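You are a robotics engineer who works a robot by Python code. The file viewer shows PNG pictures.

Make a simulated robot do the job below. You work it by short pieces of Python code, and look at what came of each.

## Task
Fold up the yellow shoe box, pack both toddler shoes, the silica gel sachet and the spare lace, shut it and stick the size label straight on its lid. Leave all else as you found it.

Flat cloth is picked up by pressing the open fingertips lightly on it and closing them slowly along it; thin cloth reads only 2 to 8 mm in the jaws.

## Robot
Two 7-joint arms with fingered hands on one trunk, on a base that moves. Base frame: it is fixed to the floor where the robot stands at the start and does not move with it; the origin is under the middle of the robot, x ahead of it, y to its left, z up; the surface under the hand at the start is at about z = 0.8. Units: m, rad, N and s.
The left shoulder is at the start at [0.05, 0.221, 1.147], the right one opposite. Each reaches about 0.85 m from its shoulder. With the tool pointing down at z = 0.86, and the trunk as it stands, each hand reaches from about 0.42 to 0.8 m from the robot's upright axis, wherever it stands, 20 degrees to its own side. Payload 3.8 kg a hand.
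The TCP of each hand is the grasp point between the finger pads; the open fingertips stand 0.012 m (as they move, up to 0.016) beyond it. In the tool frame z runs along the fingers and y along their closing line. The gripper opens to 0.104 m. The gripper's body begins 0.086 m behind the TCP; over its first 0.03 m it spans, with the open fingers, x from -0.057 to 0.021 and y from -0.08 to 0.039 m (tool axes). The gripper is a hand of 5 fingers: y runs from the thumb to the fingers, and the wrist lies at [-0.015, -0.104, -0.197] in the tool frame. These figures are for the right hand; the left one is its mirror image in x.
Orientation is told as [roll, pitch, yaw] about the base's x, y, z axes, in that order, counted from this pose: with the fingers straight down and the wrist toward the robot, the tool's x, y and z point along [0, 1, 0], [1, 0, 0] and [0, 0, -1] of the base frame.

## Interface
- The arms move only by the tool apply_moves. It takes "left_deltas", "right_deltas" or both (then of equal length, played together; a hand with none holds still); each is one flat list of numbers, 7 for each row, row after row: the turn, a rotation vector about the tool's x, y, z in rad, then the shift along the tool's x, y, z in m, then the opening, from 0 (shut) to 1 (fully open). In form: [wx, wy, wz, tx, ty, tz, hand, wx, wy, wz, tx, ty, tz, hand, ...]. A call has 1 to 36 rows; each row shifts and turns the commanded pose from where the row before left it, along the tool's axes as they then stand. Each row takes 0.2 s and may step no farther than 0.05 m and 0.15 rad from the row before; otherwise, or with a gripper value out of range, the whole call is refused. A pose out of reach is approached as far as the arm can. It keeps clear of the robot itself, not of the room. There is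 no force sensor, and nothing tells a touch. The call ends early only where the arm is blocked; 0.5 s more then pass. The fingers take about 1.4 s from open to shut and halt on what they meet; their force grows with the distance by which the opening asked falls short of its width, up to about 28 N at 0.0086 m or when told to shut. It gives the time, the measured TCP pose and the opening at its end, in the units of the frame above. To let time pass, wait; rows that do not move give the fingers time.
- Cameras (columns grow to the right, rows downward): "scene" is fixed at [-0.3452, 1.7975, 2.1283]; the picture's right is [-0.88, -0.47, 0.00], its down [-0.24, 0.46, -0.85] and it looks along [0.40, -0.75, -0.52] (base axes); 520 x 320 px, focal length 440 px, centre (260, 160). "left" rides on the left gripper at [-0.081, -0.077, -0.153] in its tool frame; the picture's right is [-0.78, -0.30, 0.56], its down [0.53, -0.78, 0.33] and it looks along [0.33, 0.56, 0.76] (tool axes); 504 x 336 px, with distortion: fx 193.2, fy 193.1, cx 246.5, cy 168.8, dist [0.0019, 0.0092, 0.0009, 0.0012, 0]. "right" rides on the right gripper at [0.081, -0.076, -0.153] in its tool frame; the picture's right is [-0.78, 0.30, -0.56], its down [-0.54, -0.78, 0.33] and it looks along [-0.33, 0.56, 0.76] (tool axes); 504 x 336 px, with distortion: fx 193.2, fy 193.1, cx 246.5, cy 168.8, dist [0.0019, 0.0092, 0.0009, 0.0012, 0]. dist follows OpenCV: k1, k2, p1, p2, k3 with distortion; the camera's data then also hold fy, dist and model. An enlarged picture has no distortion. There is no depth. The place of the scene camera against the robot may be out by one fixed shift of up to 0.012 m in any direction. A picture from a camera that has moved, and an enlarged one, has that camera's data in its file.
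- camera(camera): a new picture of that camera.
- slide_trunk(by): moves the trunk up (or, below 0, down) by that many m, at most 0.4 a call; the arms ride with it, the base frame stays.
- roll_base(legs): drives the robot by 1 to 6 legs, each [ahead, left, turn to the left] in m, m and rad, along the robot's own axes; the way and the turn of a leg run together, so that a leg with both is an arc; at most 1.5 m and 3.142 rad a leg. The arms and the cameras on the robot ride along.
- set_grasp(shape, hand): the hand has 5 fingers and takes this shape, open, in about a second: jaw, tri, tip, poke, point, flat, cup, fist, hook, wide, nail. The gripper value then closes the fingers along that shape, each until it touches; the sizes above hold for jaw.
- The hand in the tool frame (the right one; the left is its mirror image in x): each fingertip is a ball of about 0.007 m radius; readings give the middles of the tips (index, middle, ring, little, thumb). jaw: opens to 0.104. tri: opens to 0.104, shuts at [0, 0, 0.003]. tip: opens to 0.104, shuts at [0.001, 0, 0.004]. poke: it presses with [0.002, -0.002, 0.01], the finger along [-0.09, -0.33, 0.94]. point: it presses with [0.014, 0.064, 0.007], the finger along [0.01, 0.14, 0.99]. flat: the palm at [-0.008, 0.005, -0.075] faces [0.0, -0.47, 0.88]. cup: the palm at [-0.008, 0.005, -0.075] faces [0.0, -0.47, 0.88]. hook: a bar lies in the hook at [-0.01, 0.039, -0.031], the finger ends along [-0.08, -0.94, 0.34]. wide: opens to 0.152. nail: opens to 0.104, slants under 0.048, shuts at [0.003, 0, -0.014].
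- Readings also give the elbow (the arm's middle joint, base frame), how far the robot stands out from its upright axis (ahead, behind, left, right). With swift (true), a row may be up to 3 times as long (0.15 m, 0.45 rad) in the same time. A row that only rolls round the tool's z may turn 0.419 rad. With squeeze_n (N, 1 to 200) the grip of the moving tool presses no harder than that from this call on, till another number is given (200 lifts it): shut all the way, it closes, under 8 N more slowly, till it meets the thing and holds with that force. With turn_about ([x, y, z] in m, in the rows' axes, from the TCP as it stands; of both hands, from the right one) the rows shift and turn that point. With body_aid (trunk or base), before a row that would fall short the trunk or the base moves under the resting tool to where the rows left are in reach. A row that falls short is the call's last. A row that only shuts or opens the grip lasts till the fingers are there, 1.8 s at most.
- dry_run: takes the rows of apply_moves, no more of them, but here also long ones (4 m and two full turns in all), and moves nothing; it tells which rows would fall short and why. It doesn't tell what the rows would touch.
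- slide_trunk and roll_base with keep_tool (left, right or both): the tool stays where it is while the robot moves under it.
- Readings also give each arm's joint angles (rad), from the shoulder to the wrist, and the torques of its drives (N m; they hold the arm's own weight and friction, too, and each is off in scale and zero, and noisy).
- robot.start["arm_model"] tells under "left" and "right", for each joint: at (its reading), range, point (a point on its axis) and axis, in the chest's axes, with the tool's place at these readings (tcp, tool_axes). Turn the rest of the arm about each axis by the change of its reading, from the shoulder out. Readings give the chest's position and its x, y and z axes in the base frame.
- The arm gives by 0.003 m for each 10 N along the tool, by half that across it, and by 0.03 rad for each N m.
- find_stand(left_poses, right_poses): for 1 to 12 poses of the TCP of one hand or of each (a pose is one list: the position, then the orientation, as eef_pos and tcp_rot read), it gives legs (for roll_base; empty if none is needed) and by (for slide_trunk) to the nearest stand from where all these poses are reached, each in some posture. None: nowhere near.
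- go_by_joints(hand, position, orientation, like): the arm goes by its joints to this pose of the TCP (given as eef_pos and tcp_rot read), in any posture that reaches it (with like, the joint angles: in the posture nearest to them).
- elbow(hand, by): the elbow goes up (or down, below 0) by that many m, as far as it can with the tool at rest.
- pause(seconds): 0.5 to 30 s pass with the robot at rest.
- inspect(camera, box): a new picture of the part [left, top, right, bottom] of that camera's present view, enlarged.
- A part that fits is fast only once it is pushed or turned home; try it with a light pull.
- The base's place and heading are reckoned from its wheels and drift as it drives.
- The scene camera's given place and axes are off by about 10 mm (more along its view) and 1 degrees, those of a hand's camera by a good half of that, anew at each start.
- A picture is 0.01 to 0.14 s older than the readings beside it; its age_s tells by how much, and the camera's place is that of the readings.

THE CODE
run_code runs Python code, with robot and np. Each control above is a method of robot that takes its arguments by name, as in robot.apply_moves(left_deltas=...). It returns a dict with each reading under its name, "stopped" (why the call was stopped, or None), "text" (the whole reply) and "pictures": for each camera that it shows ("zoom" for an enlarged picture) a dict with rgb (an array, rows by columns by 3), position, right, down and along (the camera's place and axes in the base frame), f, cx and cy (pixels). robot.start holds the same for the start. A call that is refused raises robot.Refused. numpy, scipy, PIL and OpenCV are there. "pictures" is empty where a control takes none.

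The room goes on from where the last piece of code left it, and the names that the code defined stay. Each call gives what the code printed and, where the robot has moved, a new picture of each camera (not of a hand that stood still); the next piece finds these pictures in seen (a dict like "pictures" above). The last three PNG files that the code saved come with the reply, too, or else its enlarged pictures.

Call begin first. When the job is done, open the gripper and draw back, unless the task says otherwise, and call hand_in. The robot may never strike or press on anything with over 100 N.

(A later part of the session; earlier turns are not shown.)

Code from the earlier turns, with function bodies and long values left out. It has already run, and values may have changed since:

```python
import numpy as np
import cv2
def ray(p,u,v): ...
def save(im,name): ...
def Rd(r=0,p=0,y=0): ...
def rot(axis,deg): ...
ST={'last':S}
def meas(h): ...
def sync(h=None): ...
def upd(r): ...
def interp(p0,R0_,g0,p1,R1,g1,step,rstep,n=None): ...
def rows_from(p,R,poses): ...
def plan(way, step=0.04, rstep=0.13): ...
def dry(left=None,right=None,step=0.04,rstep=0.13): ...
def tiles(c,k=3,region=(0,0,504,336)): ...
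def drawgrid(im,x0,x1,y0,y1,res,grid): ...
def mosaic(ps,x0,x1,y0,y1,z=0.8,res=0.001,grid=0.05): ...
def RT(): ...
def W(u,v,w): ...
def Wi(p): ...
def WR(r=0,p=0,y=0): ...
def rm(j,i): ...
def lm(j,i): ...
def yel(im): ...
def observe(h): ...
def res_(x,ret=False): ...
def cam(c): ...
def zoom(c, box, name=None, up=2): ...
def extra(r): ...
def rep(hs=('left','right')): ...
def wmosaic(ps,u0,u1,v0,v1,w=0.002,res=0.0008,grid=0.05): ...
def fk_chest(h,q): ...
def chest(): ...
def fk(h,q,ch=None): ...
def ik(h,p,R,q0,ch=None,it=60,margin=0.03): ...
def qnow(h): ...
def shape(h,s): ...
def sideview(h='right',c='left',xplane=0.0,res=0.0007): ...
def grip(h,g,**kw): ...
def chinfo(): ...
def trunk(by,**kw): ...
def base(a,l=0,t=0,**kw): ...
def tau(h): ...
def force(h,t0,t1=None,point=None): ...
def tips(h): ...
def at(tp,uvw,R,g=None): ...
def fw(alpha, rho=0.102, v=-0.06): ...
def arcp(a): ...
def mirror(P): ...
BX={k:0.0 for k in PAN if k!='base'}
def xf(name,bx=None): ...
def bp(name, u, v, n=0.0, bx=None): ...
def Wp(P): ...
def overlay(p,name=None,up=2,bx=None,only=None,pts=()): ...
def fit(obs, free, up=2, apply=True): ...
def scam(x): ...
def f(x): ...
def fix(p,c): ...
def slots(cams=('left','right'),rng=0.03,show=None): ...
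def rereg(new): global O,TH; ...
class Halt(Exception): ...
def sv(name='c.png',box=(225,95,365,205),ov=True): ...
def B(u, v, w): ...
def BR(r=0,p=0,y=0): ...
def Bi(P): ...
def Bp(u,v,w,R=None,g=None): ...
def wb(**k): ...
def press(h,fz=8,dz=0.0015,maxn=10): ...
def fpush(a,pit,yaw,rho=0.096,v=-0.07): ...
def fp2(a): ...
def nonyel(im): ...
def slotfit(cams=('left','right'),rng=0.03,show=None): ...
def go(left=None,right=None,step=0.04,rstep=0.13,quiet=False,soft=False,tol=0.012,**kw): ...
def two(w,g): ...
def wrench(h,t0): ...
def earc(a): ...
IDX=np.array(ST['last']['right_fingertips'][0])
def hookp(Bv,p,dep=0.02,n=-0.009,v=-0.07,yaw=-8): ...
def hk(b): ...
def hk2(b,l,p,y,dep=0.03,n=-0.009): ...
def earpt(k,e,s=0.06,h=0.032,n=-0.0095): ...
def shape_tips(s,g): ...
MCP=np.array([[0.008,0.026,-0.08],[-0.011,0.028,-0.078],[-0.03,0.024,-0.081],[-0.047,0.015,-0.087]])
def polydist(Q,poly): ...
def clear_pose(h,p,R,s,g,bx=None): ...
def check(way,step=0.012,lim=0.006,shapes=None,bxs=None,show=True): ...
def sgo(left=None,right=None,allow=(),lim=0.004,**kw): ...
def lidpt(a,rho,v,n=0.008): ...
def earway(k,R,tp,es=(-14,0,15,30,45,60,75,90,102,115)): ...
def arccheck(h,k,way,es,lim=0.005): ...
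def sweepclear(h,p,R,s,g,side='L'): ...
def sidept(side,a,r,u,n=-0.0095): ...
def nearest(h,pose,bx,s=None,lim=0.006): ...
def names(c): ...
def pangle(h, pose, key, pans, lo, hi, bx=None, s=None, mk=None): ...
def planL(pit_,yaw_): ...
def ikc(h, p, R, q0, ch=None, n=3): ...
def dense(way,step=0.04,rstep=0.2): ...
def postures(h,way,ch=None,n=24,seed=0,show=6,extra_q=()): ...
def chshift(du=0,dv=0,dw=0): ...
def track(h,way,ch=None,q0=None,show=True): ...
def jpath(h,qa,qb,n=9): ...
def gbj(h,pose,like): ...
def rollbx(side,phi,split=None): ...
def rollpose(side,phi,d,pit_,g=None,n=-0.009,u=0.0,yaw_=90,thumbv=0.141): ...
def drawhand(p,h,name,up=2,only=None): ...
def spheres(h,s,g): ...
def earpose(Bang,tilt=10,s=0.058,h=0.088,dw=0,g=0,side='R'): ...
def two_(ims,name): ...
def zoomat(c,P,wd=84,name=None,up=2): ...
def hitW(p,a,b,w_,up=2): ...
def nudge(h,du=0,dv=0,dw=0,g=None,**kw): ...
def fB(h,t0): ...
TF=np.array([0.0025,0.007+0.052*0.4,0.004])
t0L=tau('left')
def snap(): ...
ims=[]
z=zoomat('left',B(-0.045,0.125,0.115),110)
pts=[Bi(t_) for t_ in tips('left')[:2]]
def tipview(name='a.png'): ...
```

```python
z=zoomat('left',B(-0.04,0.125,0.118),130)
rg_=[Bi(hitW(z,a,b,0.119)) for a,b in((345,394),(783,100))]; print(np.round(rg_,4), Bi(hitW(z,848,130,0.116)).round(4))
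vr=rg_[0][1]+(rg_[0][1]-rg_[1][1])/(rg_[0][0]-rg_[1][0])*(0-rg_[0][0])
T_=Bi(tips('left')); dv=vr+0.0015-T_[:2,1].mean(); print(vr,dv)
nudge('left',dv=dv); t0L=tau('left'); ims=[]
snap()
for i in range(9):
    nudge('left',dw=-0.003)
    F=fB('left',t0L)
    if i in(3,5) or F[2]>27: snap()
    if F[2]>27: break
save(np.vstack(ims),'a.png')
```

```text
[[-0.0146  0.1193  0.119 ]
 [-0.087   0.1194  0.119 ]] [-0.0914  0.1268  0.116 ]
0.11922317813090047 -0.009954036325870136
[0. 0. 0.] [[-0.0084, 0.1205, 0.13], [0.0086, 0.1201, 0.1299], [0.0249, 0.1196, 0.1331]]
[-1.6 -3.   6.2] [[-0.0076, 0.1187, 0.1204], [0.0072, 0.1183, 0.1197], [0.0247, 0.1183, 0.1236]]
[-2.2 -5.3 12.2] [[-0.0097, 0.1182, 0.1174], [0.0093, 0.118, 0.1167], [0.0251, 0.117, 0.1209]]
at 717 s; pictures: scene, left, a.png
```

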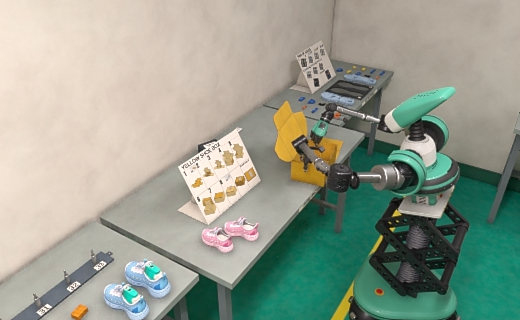

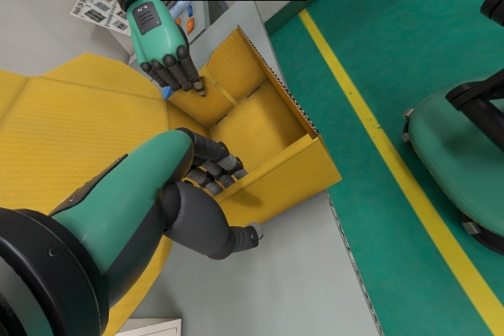

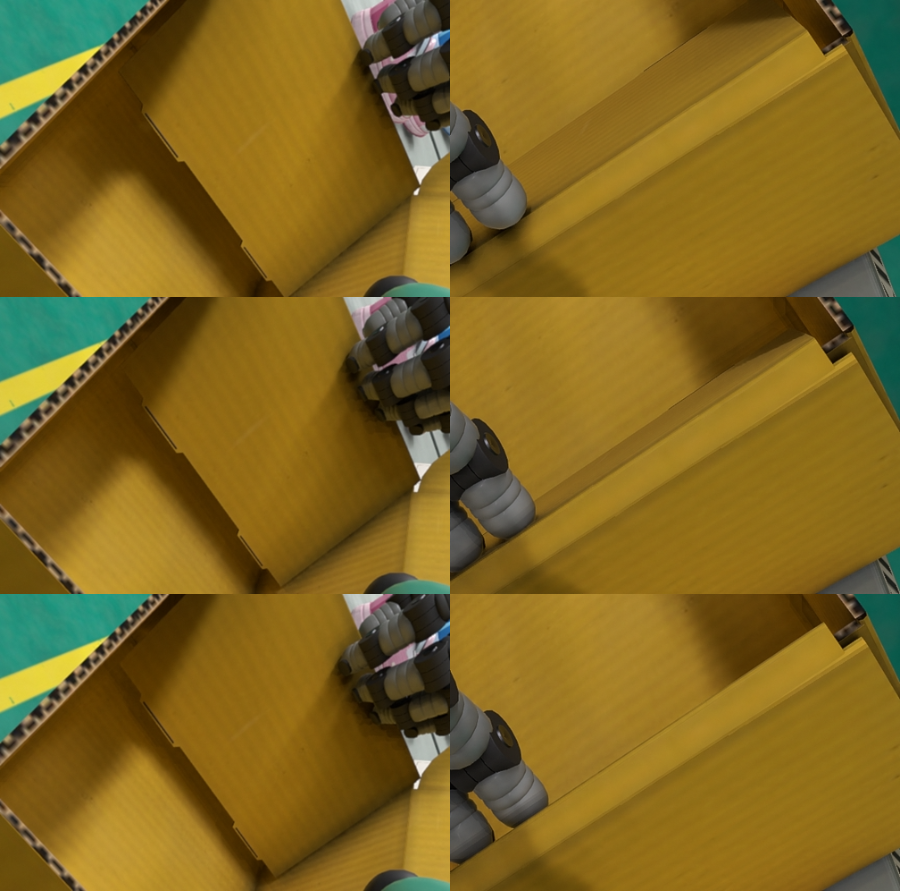

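```python
print(fB('left',t0L),Bi(tips('left'))[:3].round(4).tolist())
go(left=at(TF,B(0,0.118,0.15),BR(0,0,-90),0.4),quiet=True,step=0.012)
go(left=Bp(0,0.19,0.16,BR(0,-28,-90),0.4),quiet=True)
shape('left','flat')
pp,RR=meas('left'); print((RR.T@(Wp(tips('left'))-pp).T).T.round(4)); print(Bi(tips('left')).round(4))
print('palm',Bi(Wi(pp+RR@np.array([0.008,0.005,-0.075]))).round(4),[Bi(Wi(pp+RR@(m*[-1,1,1]))).round(3).tolist() for m in MCP])
overlay(cam('left'),'l.png'); overlay(cam('right'),'r.png'); sv('c.png',(260,100,360,190));
```

```text
[-0.4 -3.4  5.3] [[-0.0086, 0.1192, 0.1035], [0.009, 0.1197, 0.1045], [0.0249, 0.1185, 0.108]]
[[-0.012   0.0948 -0.0229]
 [ 0.01    0.099  -0.0118]
 [ 0.0318  0.095  -0.0218]
 [ 0.054   0.072  -0.0321]
 [-0.0451  0.0545 -0.0457]]
[[-0.0115  0.1187  0.2233]
 [ 0.0104  0.1097  0.2154]
 [ 0.0323  0.1179  0.2223]
 [ 0.0545  0.1429  0.2206]
 [-0.0445  0.1651  0.2246]]
palm [0.0088 0.2224 0.2272] [[-0.007, 0.206, 0.241], [0.012, 0.203, 0.241], [0.031, 0.208, 0.241], [0.048, 0.219, 0.242]]
at 720 s; pictures: scene, left, l.png, r.png, c.png
```

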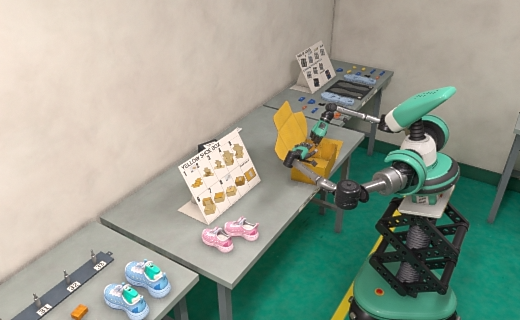

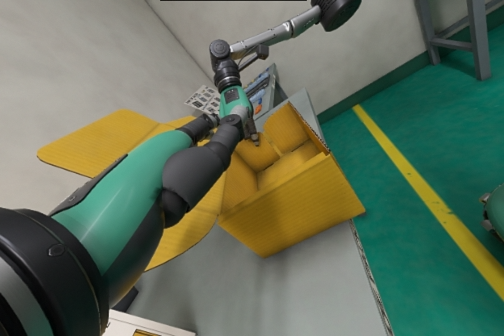

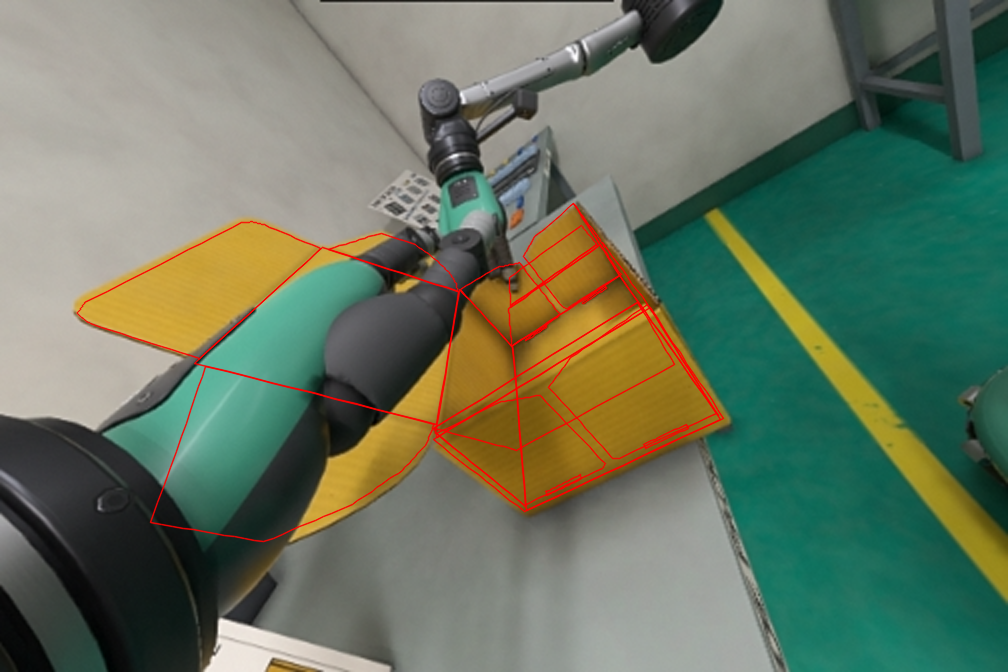

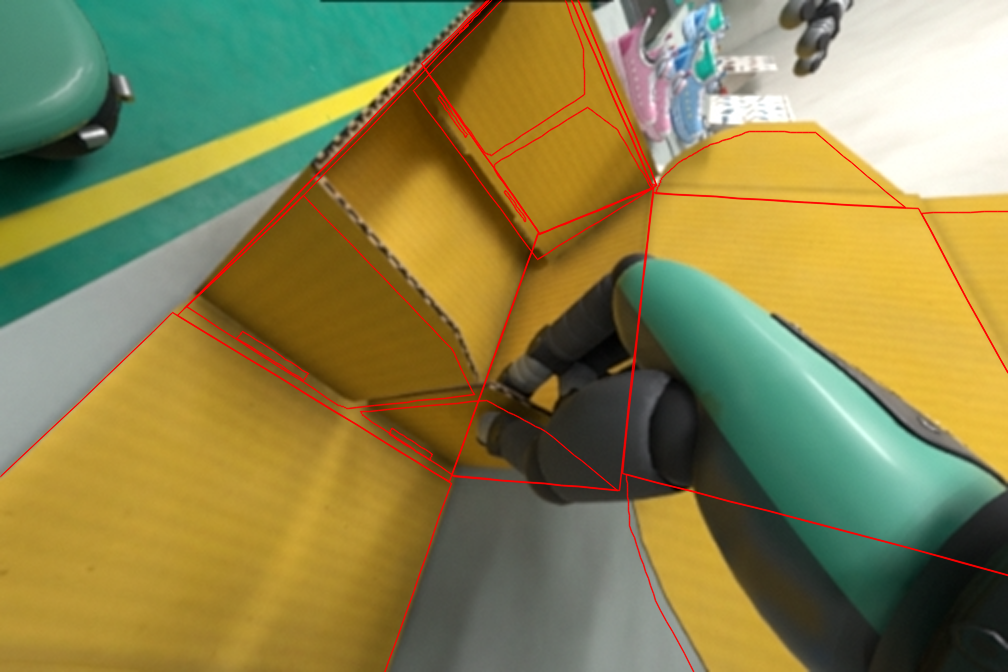

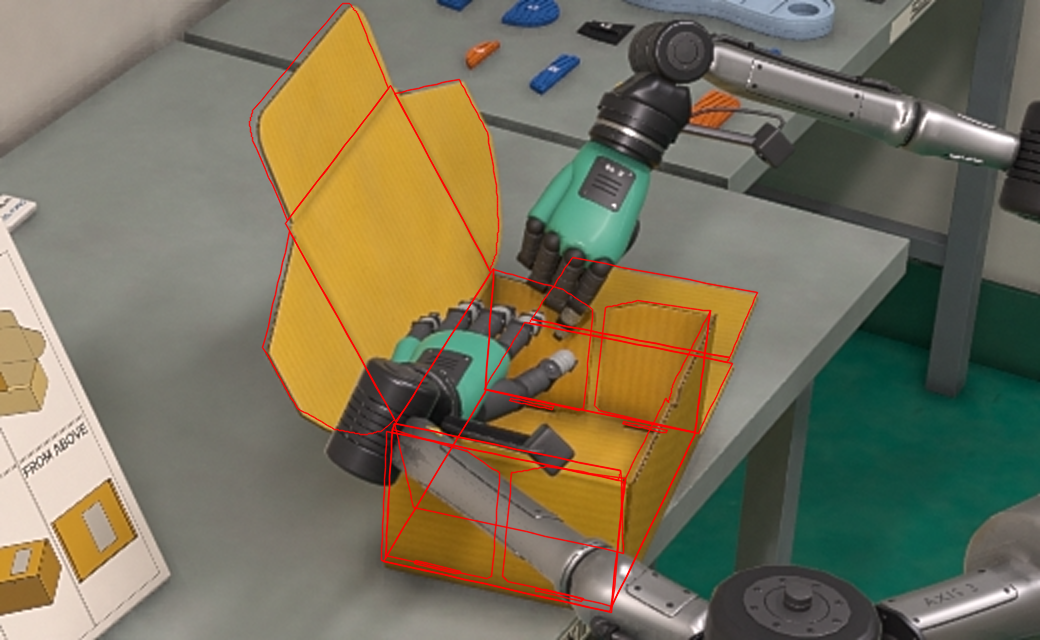

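```python
BX['u']-=0.007*np.sin(np.radians(BX['th'])); BX['v']+=0.007*np.cos(np.radians(BX['th']))
pl=cam('left'); pp,RR=meas('left'); o,d=ray(pl,385/2,350/2); o=RR.T@(o-pp); d=RR.T@d
b0=np.array([-0.002,-0.019,-0.08]); tipT=np.array([-0.045,0.0545,-0.0457]); e=(tipT-b0)/np.linalg.norm(tipT-b0)
A=np.c_[d,-e]; t_=np.linalg.lstsq(A,b0-o,rcond=None)[0]; MOUND=o+t_[0]*d; print(MOUND.round(4),(b0+t_[1]*e).round(4))
Rf=BR(0,-28,-90)
go(left=[at(MOUND,B(-0.01,0.131,0.19),Rf,1.0),at(MOUND,B(-0.01,0.131,0.152),Rf,1.0)],quiet=True)
t0L=tau('left'); ims=[]
def snap():
    a=zoom('right',(205,5,365,135))['rgb']; b=zoomat('left',B(-0.04,0.125,0.115),150)['rgb']
    ims.append(np.hstack([cv2.resize(a,(480,316)),cv2.resize(b,(480,316))]))
    pp,RR=meas('left'); print(fB('left',t0L),Bi(Wi(pp+RR@MOUND)).round(4))
snap()
for i in range(7):
    nudge('left',dw=-0.003); F=fB('left',t0L); print(F)
    if F[2]>4: break
snap(); save(np.vstack(ims),'a.png')
```

```text
[-0.0116 -0.0006 -0.0733] [-0.0122 -0.0016 -0.0719]
[0. 0. 0.] [-0.0106  0.1314  0.1501]
[ 0.2  0.2 -0.2]
[ 0.3 -0.5 -0.4]
[ 0.  -0.3  0.1]
[ 0.5 -0.1 -0.3]
[ 0.2 -0.  -0.6]
[ 0.3 -0.4 -0.4]
[ 0.2 -0.  -0.2]
[ 0.2 -0.  -0.2] [-0.0089  0.1315  0.131 ]
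at 726 s; pictures: scene, left, a.png
```

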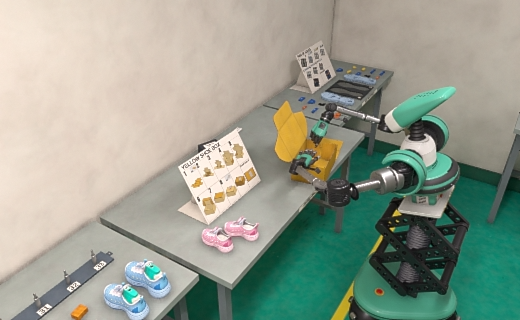

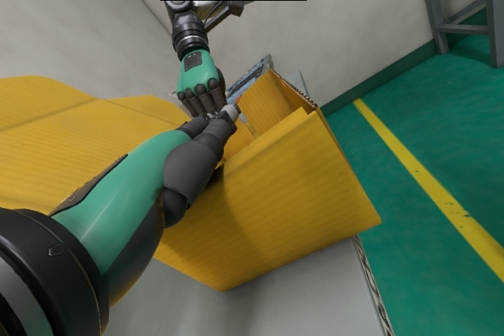

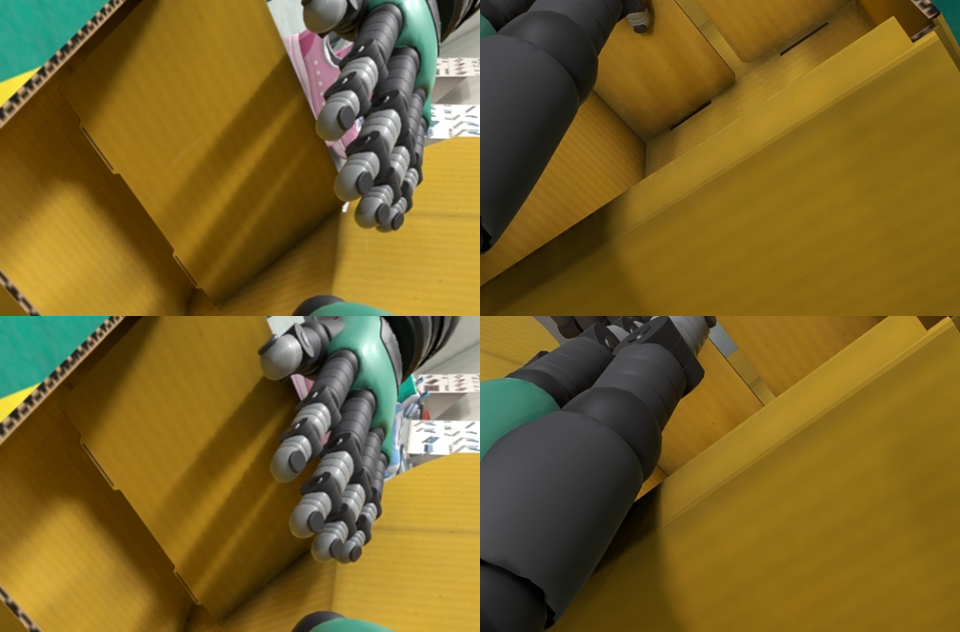

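```python
ims=[]
for i in range(6):
    nudge('left',dw=-0.002); F=fB('left',t0L); print(F)
    if F[2]>3.5: break
snap(); print(Bi(tips('left')).round(4))
save(np.vstack(ims),'a.png'); zoom('left',(130,80,340,240),'lz.png');
```

```text
[ 0.3 -0.5 -0.2]
[ 0.6 -0.4  1.7]
[-1.1  0.3  4. ]
[-1.1  0.3  4. ] [-0.0103  0.1327  0.1258]
[[-0.0102  0.024   0.1269]
 [ 0.012   0.0134  0.1273]
 [ 0.033   0.0223  0.1278]
 [ 0.0567  0.0473  0.1286]
 [-0.0384  0.0696  0.1299]]
at 727 s; pictures: scene, left, a.png, lz.png
```

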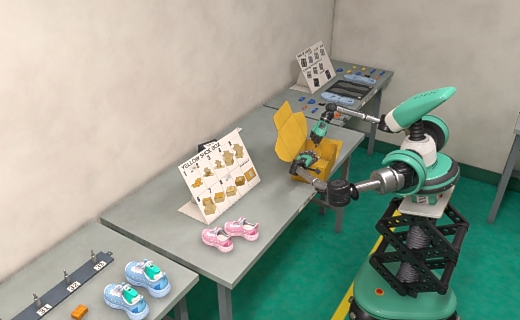

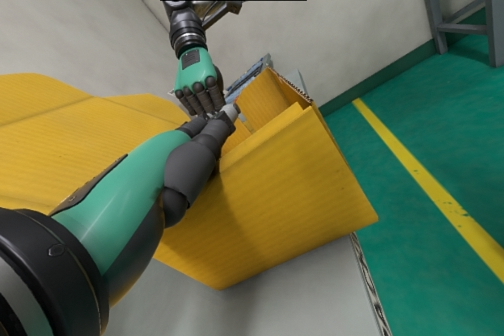

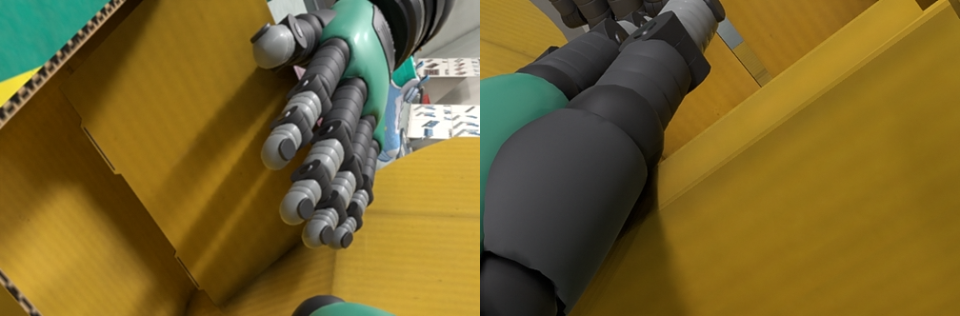

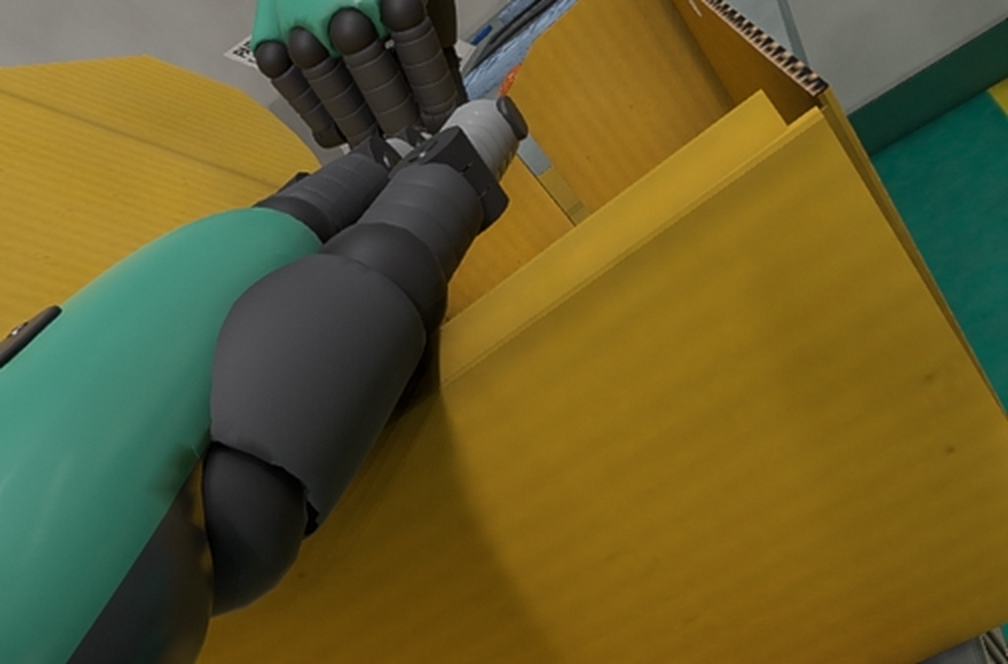

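```python
ims=[]
def snap():
    a=zoom('right',(195,15,305,135))['rgb']; b=zoom('left',(262,85,332,135))['rgb']
    ims.append(np.hstack([cv2.resize(a,(450,297)),cv2.resize(b,(450,297))]))
    pp,RR=meas('left'); print(fB('left',t0L),Bi(Wi(pp+RR@MOUND)).round(4))
nudge('left',dv=-0.002,dw=-0.001); snap()
for i in range(7):
    nudge('left',dw=-0.003); F=fB('left',t0L)
    if i%2==1 or F[2]>30: snap()
    if F[2]>30: break
save(np.vstack(ims),'a.png')
```

```text
[1.  0.9 6.2] [-0.0087  0.1288  0.1261]
[-1.   1.  16.4] [-0.009   0.1298  0.1254]
[-0.7  0.6 26.2] [-0.0084  0.1292  0.1238]
[-1.7  0.9 30.6] [-0.0079  0.1284  0.1245]
at 731 s; pictures: scene, left, a.png
```

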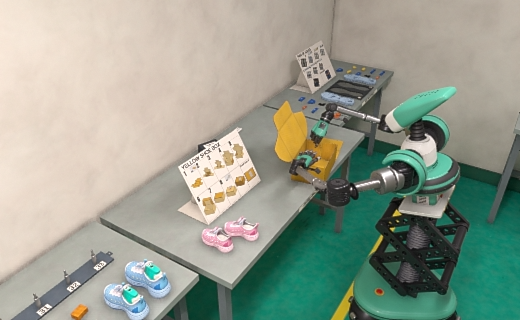

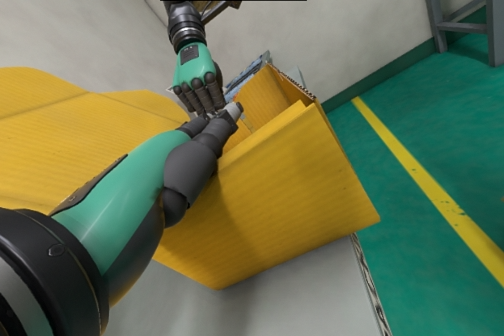

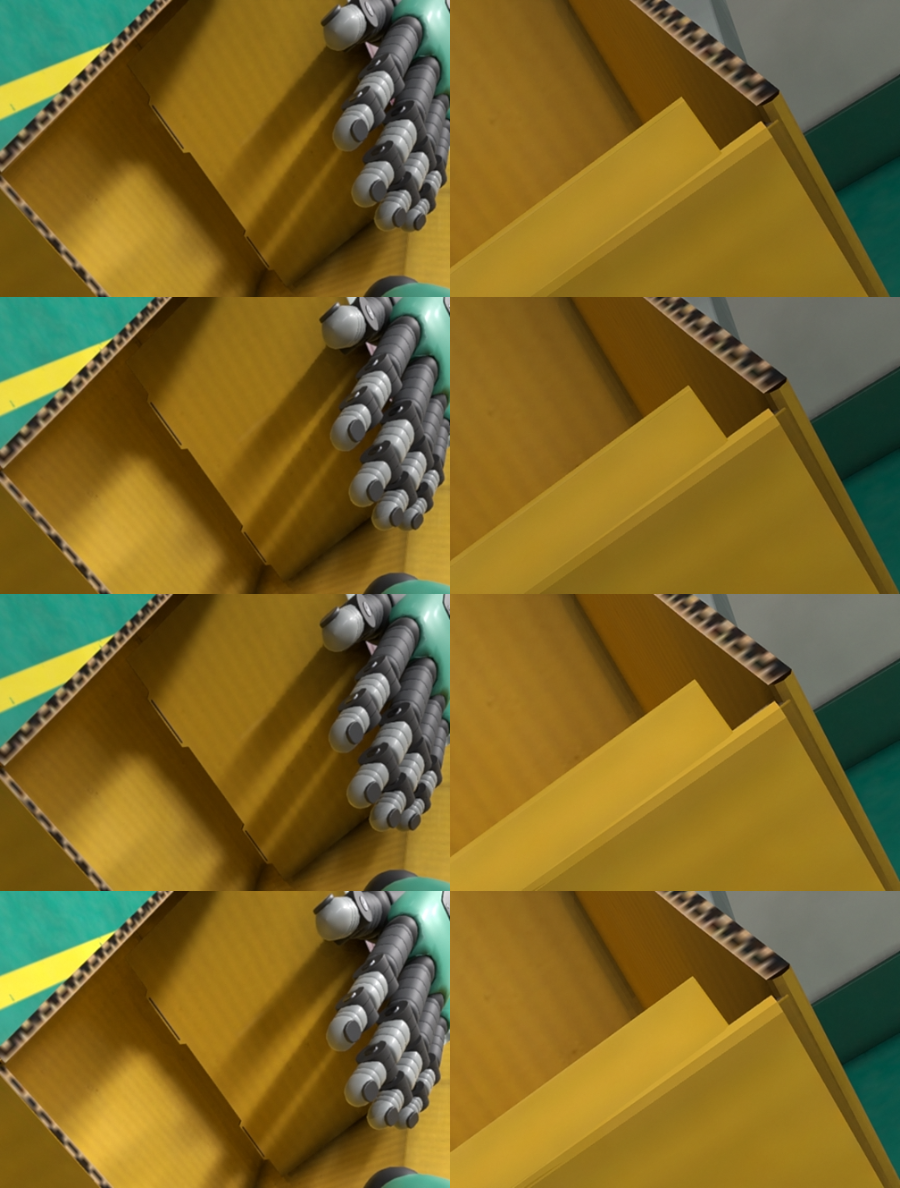

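```python
z0=zoom('right',(205,45,305,135)); print(fB('left',t0L))
upd(robot.pause(seconds=20))
z1=zoom('right',(205,45,305,135)); print(fB('left',t0L))
two_([z0['rgb'],z1['rgb']],'a.png')
```

```text
[-1.7  0.9 30.6]
[ 0.  -3.4 26.6]
at 751 s; pictures: scene, a.png
```

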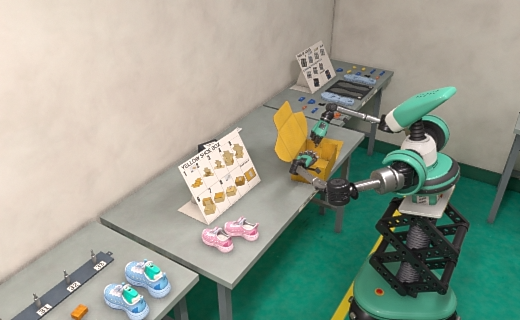

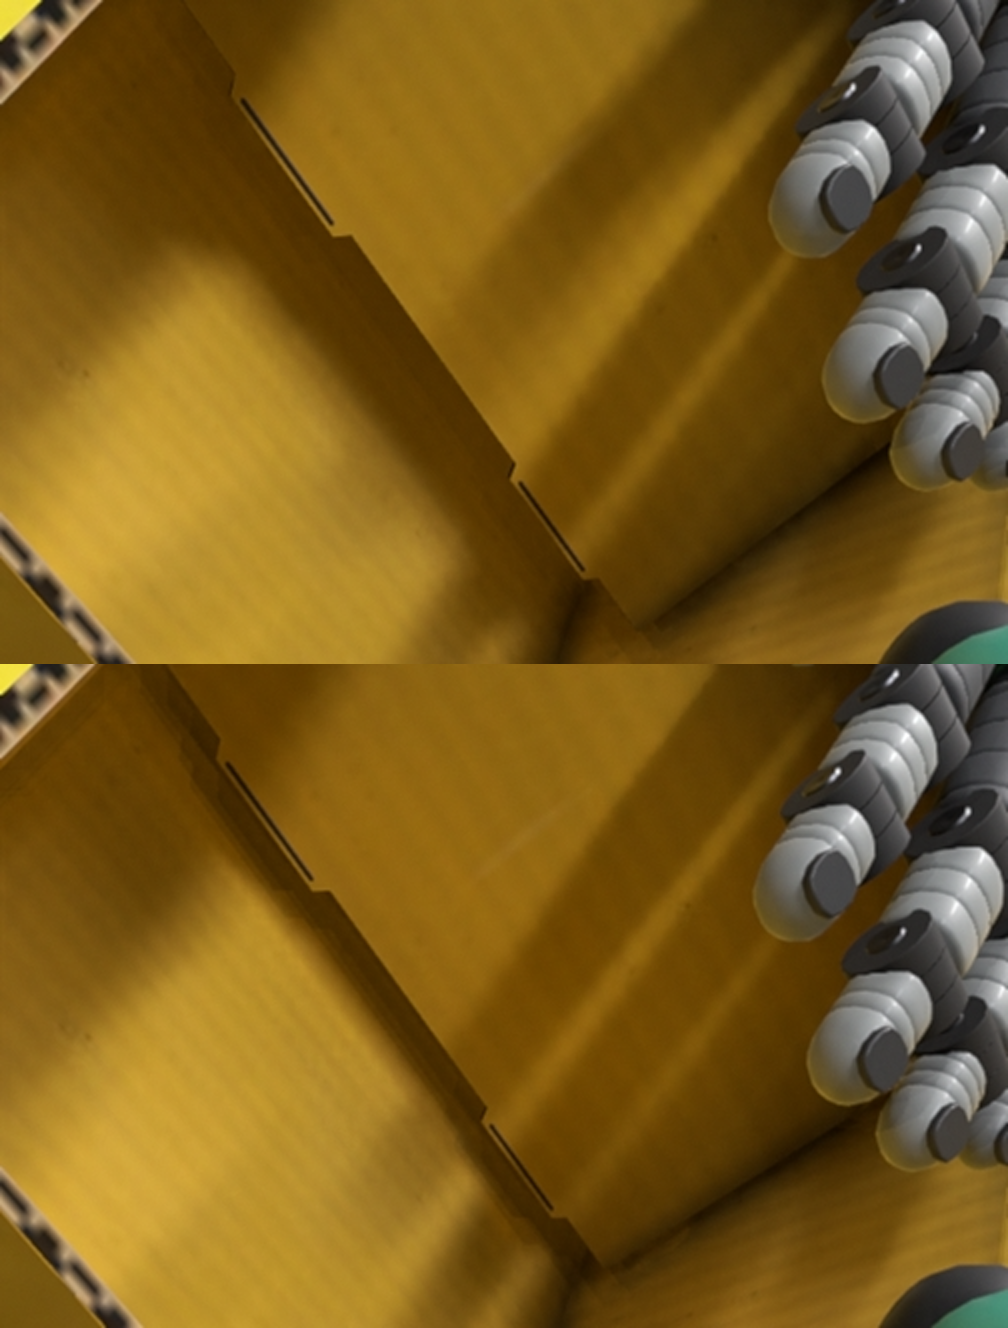

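```python
zs=[]
for k in range(3):
    F=fB('left',t0L)
    if F[2]<29: nudge('left',dw=-0.002)
    upd(robot.pause(seconds=20))
    pp,RR=meas('left'); print(fB('left',t0L),Bi(Wi(pp+RR@MOUND)).round(4))
    zs.append(np.hstack([zoom('right',(205,45,305,135))['rgb'],zoom('left',(262,85,332,135))['rgb']]))
save(np.vstack(zs),'a.png')
```

```text
[-1.4 -2.2 30. ] [-0.009   0.1264  0.1215]
[-2.1 -1.5 29.3] [-0.0098  0.1268  0.1215]
[-1.5 -1.7 29.8] [-0.009   0.1268  0.1216]
at 812 s; pictures: scene, a.png
```

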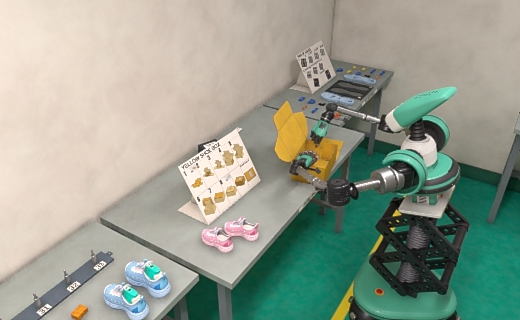

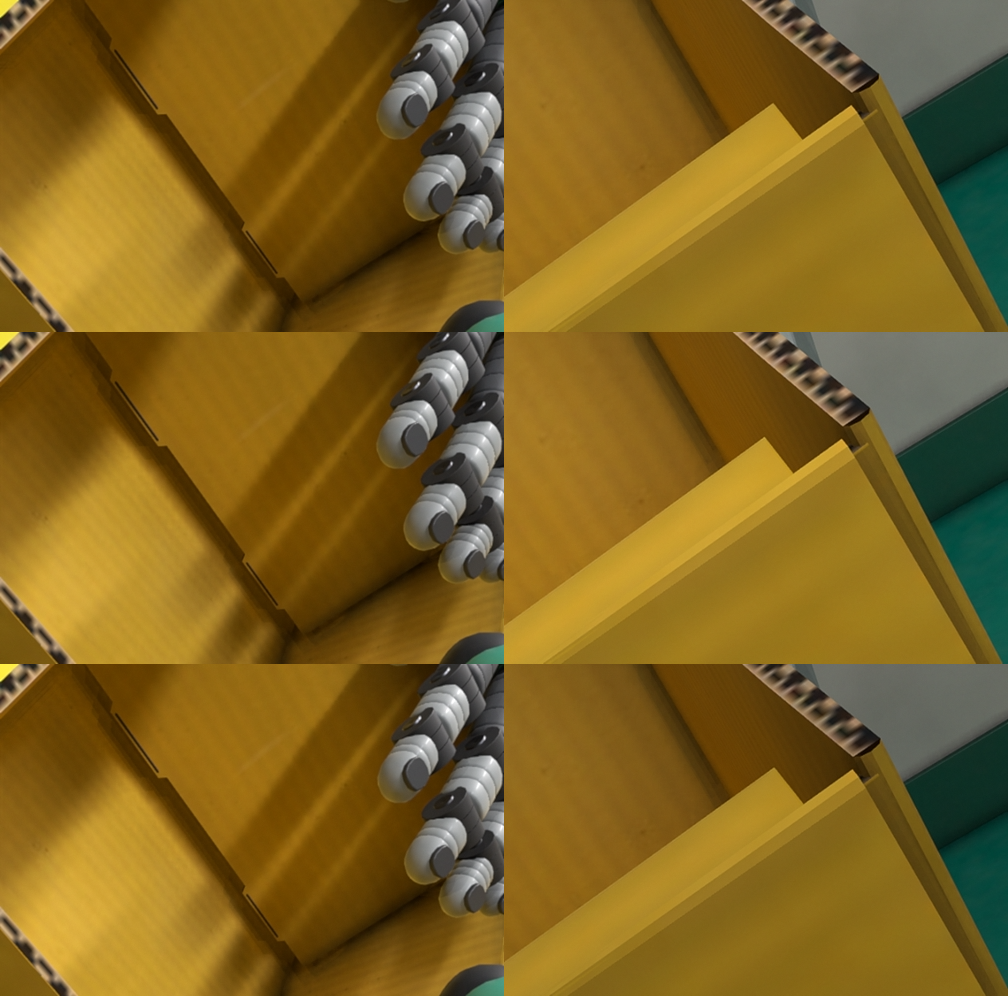

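```python
nudge('left',dw=0.03,step=0.01); nudge('left',dw=0.04,dv=0.04)
z0=zoom('right',(205,45,305,135))
go(left=Bp(-0.011,0.16,0.17,BR(0,-10,-90),1.0),quiet=True)
shape('left','jaw')
Rj=BR(0,0,-90); BX.update(rL=80,iL=85)
sgo(left=[Bp(-0.011,0.118,0.15,Rj,0.6),Bp(-0.011,0.118,0.08,Rj,0.6)],lim=0.002)
t0L=tau('left')
go(left=Bp(-0.011,0.1255,0.079,Rj,0.15),step=0.003,quiet=True)
r=grip('left',0,squeeze_n=28); r=grip('left',0); print(r['left_finger_gap'],fB('left',t0L))
z1=zoom('right',(205,45,305,135)); two_([z0['rgb'],z1['rgb']],'a.png')
```

```text
check(10): clear
left W [-0.1123  0.144   0.0775] rpy [ -0.1   0.  -79.6] gap 0.0632 jaw err mm [-1.3  2.  -2.5] deg [-0.   0.1 -0.1] q [ 2.04  0.9  -1.87  1.67 -0.97  0.96  2.32]
0.0074 [ 0.6  0.3 -0.6]
at 821 s; pictures: scene, left, a.png
```

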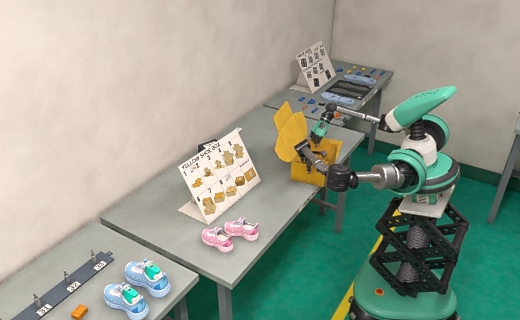

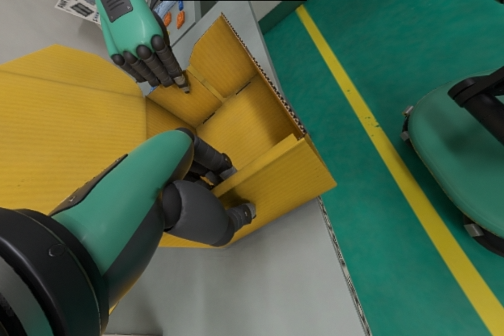

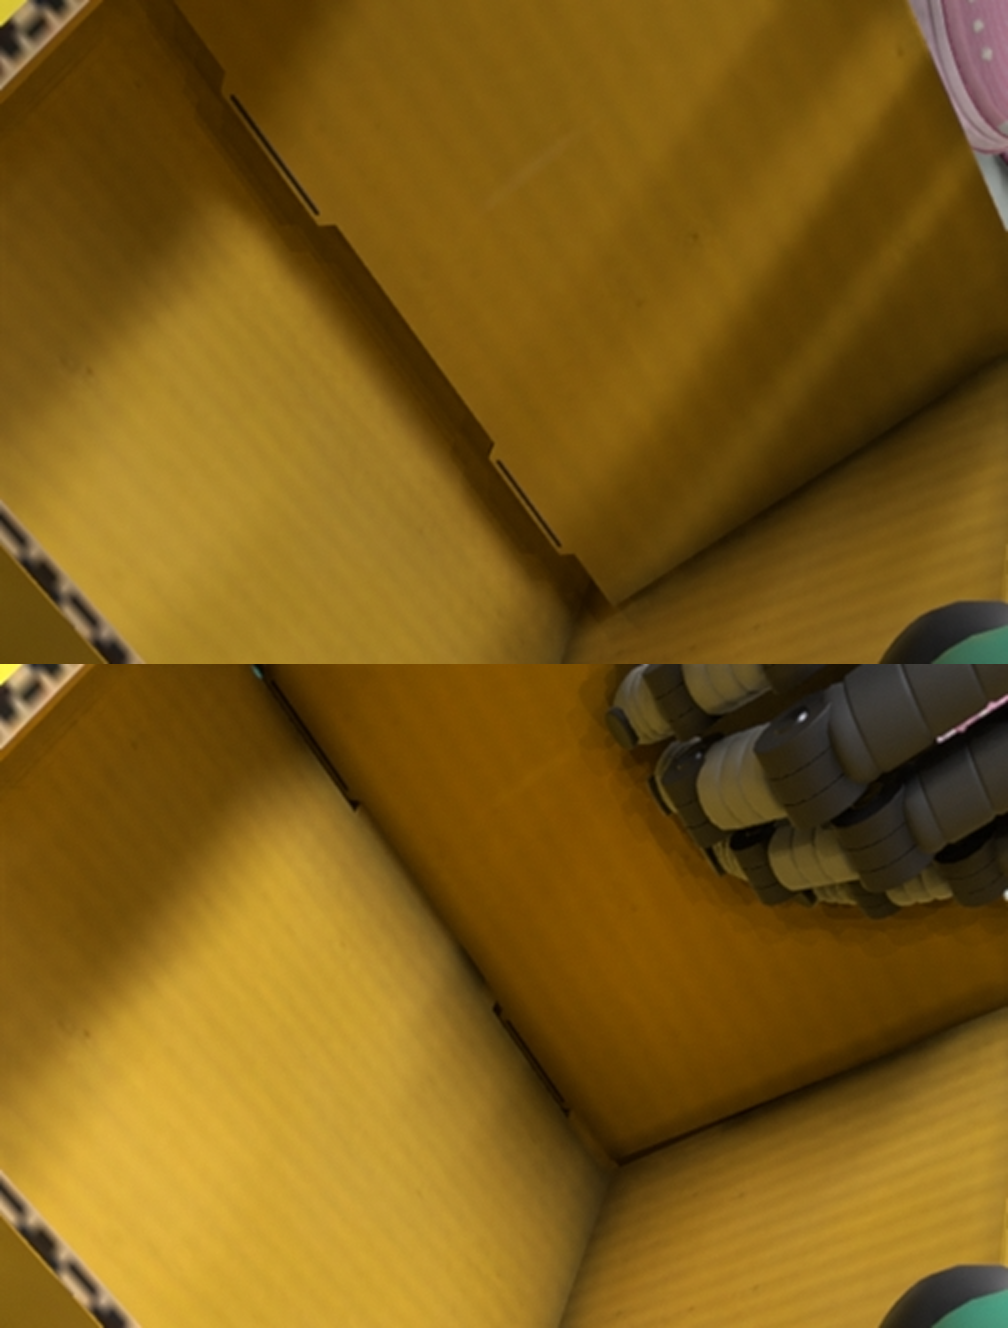

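```python
upd(robot.pause(seconds=3))
z0=zoom('right',(205,35,305,125))
grip('left',0.5); upd(robot.pause(seconds=2))
z1=zoom('right',(205,35,305,125)); two_([z0['rgb'],z1['rgb']],'a.png')
```

```text
at 828 s; pictures: scene, left, a.png
```

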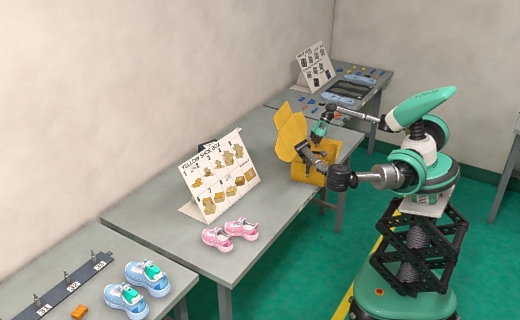

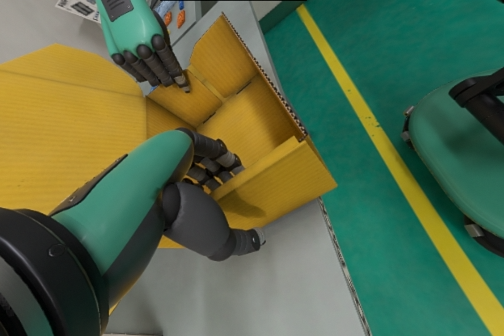

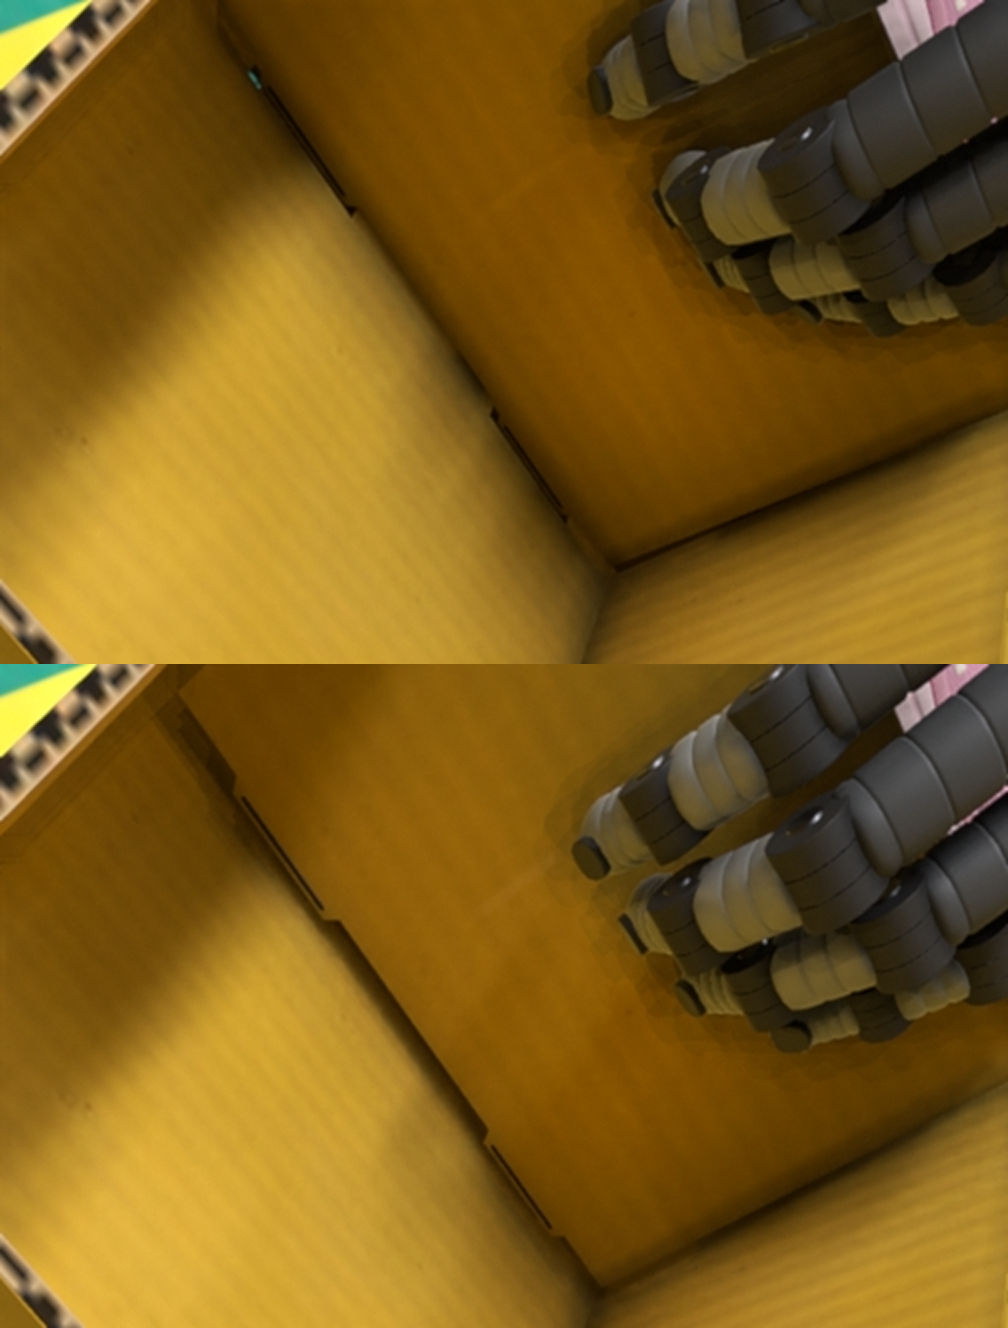

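```python
go(left=Bp(0.012,0.1255,0.081,Rj,0.5),quiet=True)
grip('left',0,squeeze_n=20); r=grip('left',0); T_=Bi(tips('left')); print(r['left_finger_gap'],T_.round(4).tolist())
go(right=earpose(91.5,tilt=15),quiet=True); grip('right',0.45)
sgo(right=[earpose(90,tilt=15,dw=0.07,g=0.45),Bp(-0.02,-0.05,0.2,BR(0,-5,70),0.5)],lim=0.0)
shape('right','point'); BX.update(rL=85,iL=95)
for pit_,yaw_ in((-15,60),(-5,60),(0,45),(-10,45),(-10,75)):
    Rr=BR(0,pit_,yaw_)
    w2=[at(IDX,B(-0.05,0.06,0.19),Rr,1.0),at(IDX,B(-0.055,0.122,0.145),Rr,1.0),at(IDX,B(-0.055,0.122,0.125),Rr,1.0)]
    print(pit_,yaw_,end=' '); check(dict(right=w2))
overlay(cam('right'),'r.png'); overlay(cam('left'),'l.png');
```

```text
0.0098 [[0.0057, 0.1171, 0.077], [0.0225, 0.1169, 0.0767], [0.04, 0.1174, 0.0801], [0.0536, 0.1165, 0.0928], [0.0106, 0.1356, 0.0788]]
check(15): clear
right W [-0.0894 -0.0231  0.201 ] rpy [ 0.1 -5.1 80.3] gap 0.0508 tip err mm [-0.1  1.7  1. ] deg [ 0.1  0.1 -0.1] q [ 1.55  0.51 -0.86  1.48  1.65 -1.48 -0.51]
-15 60 check(16): r idx-eFL 4@15; r idx-sL 4@15; r idx-rL 1@15; r idx-iL 1@15
-5 60 check(15): r idx-eFL 4@14; r idx-sL 3@14; r idx-rL 1@14; r idx-iL 1@14
0 45 check(17): r idx-eFL 4@16; r idx-sL 3@16; r idx-rL 1@16; r idx-iL 1@16
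-10 45 check(17): r idx-eFL 4@16; r idx-sL 4@16; r idx-rL 1@16; r idx-iL 1@16
-10 75 check(15): r idx-eFL 4@14; r idx-sL 4@14; r idx-rL 1@14; r idx-iL 1@14
at 837 s; pictures: scene, right, left, r.png, l.png
```

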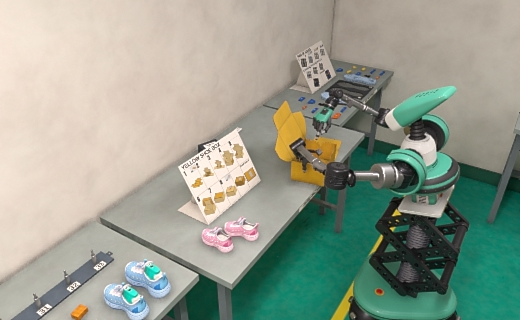

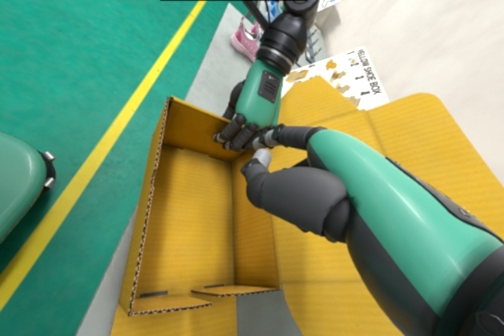

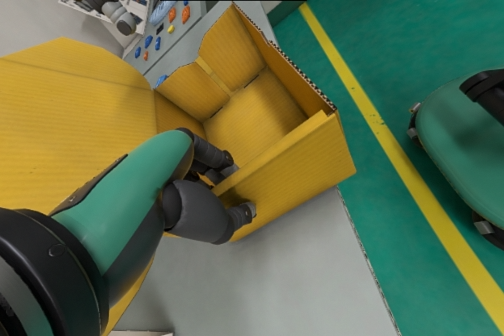

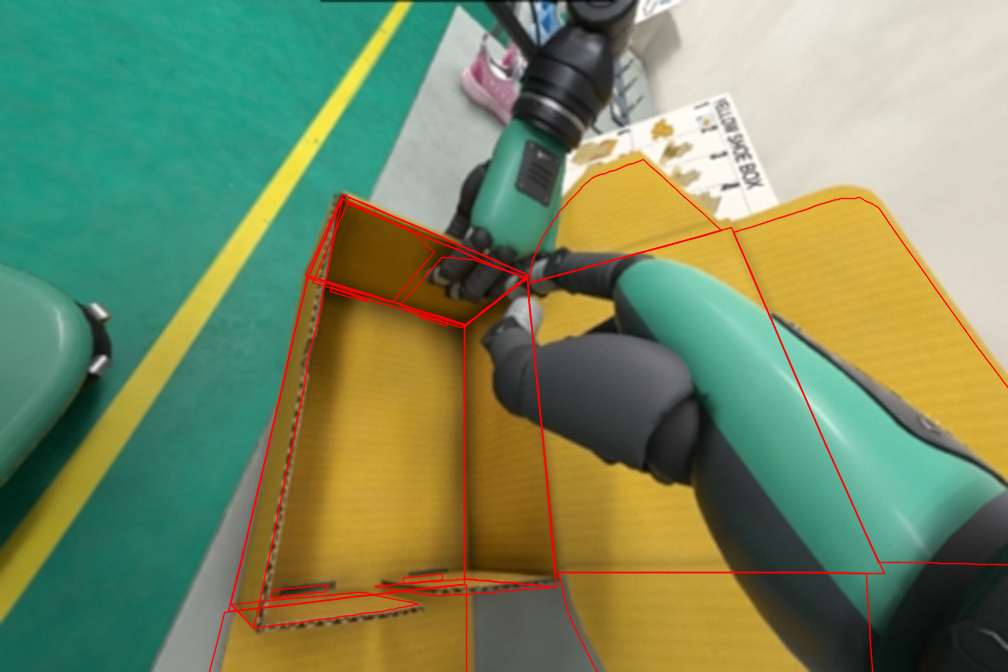

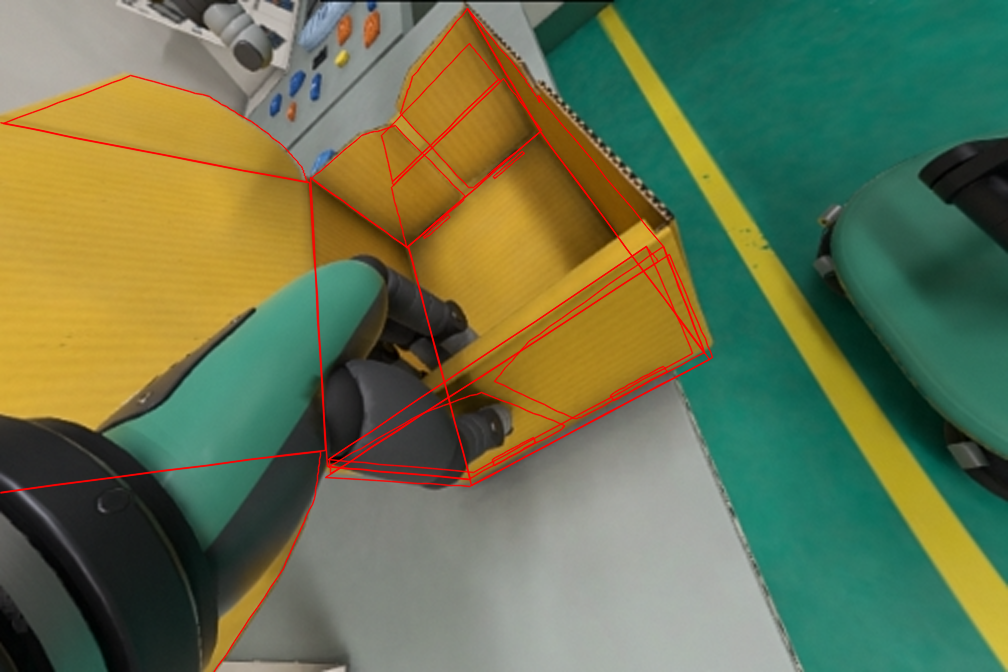

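```python
Rr=BR(0,-3,60)
sgo(right=[at(IDX,B(-0.05,0.06,0.19),Rr,1.0),at(IDX,B(-0.05,0.1215,0.145),Rr,1.0),at(IDX,B(-0.05,0.1215,0.13),Rr,1.0)])
grip('left',0,squeeze_n=6)
z0=zoomat('left',B(-0.06,0.12,0.118),84)
t0R=tau('right')
for i in range(12):
    nudge('right',dw=-0.002 if i<4 else -0.003); F=fB('right',t0R)
    print(F,Bi(tips('right'))[0].round(4),ST['last']['left_finger_gap'])
    if F[2]>24: break
z1=zoomat('left',B(-0.06,0.12,0.118),84); two_([z0['rgb'],z1['rgb']],'a.png')
```

```text
check(15): clear
right W [-0.1587  0.0767  0.1277] rpy [ 0.2 -3.  70.4] gap 0.0 point err mm [-0.4  2.1  0.3] deg [ 0.   0.2 -0.1] q [ 1.47  0.45 -1.06  1.8   1.35 -1.28 -0.01]
[-0.  -0.3  0.4] [-0.0494  0.1236  0.1291] 0.01
[0.2 0.  0.4] [-0.0497  0.1235  0.1283] 0.01
[-0.4 -0.4  2.4] [-0.0488  0.1234  0.1266] 0.01
[ 0.2 -0.   3.2] [-0.0506  0.1237  0.126 ] 0.0101
[-0.1  0.2  7.5] [-0.0506  0.1239  0.1245] 0.0079
[-0.4 -0.3 10.9] [-0.0494  0.1248  0.1239] 0.0078
[-0.6 -1.2 16.4] [-0.0501  0.1238  0.1233] 0.0078
[-1.8 -1.7 19.6] [-0.0496  0.1251  0.1234] 0.0067
[-2.2 -2.  23.3] [-0.0498  0.126   0.1221] 0.0067
[-2.2 -2.5 27.4] [-0.0498  0.1258  0.1217] 0.0067
at 846 s; pictures: scene, right, a.png
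```

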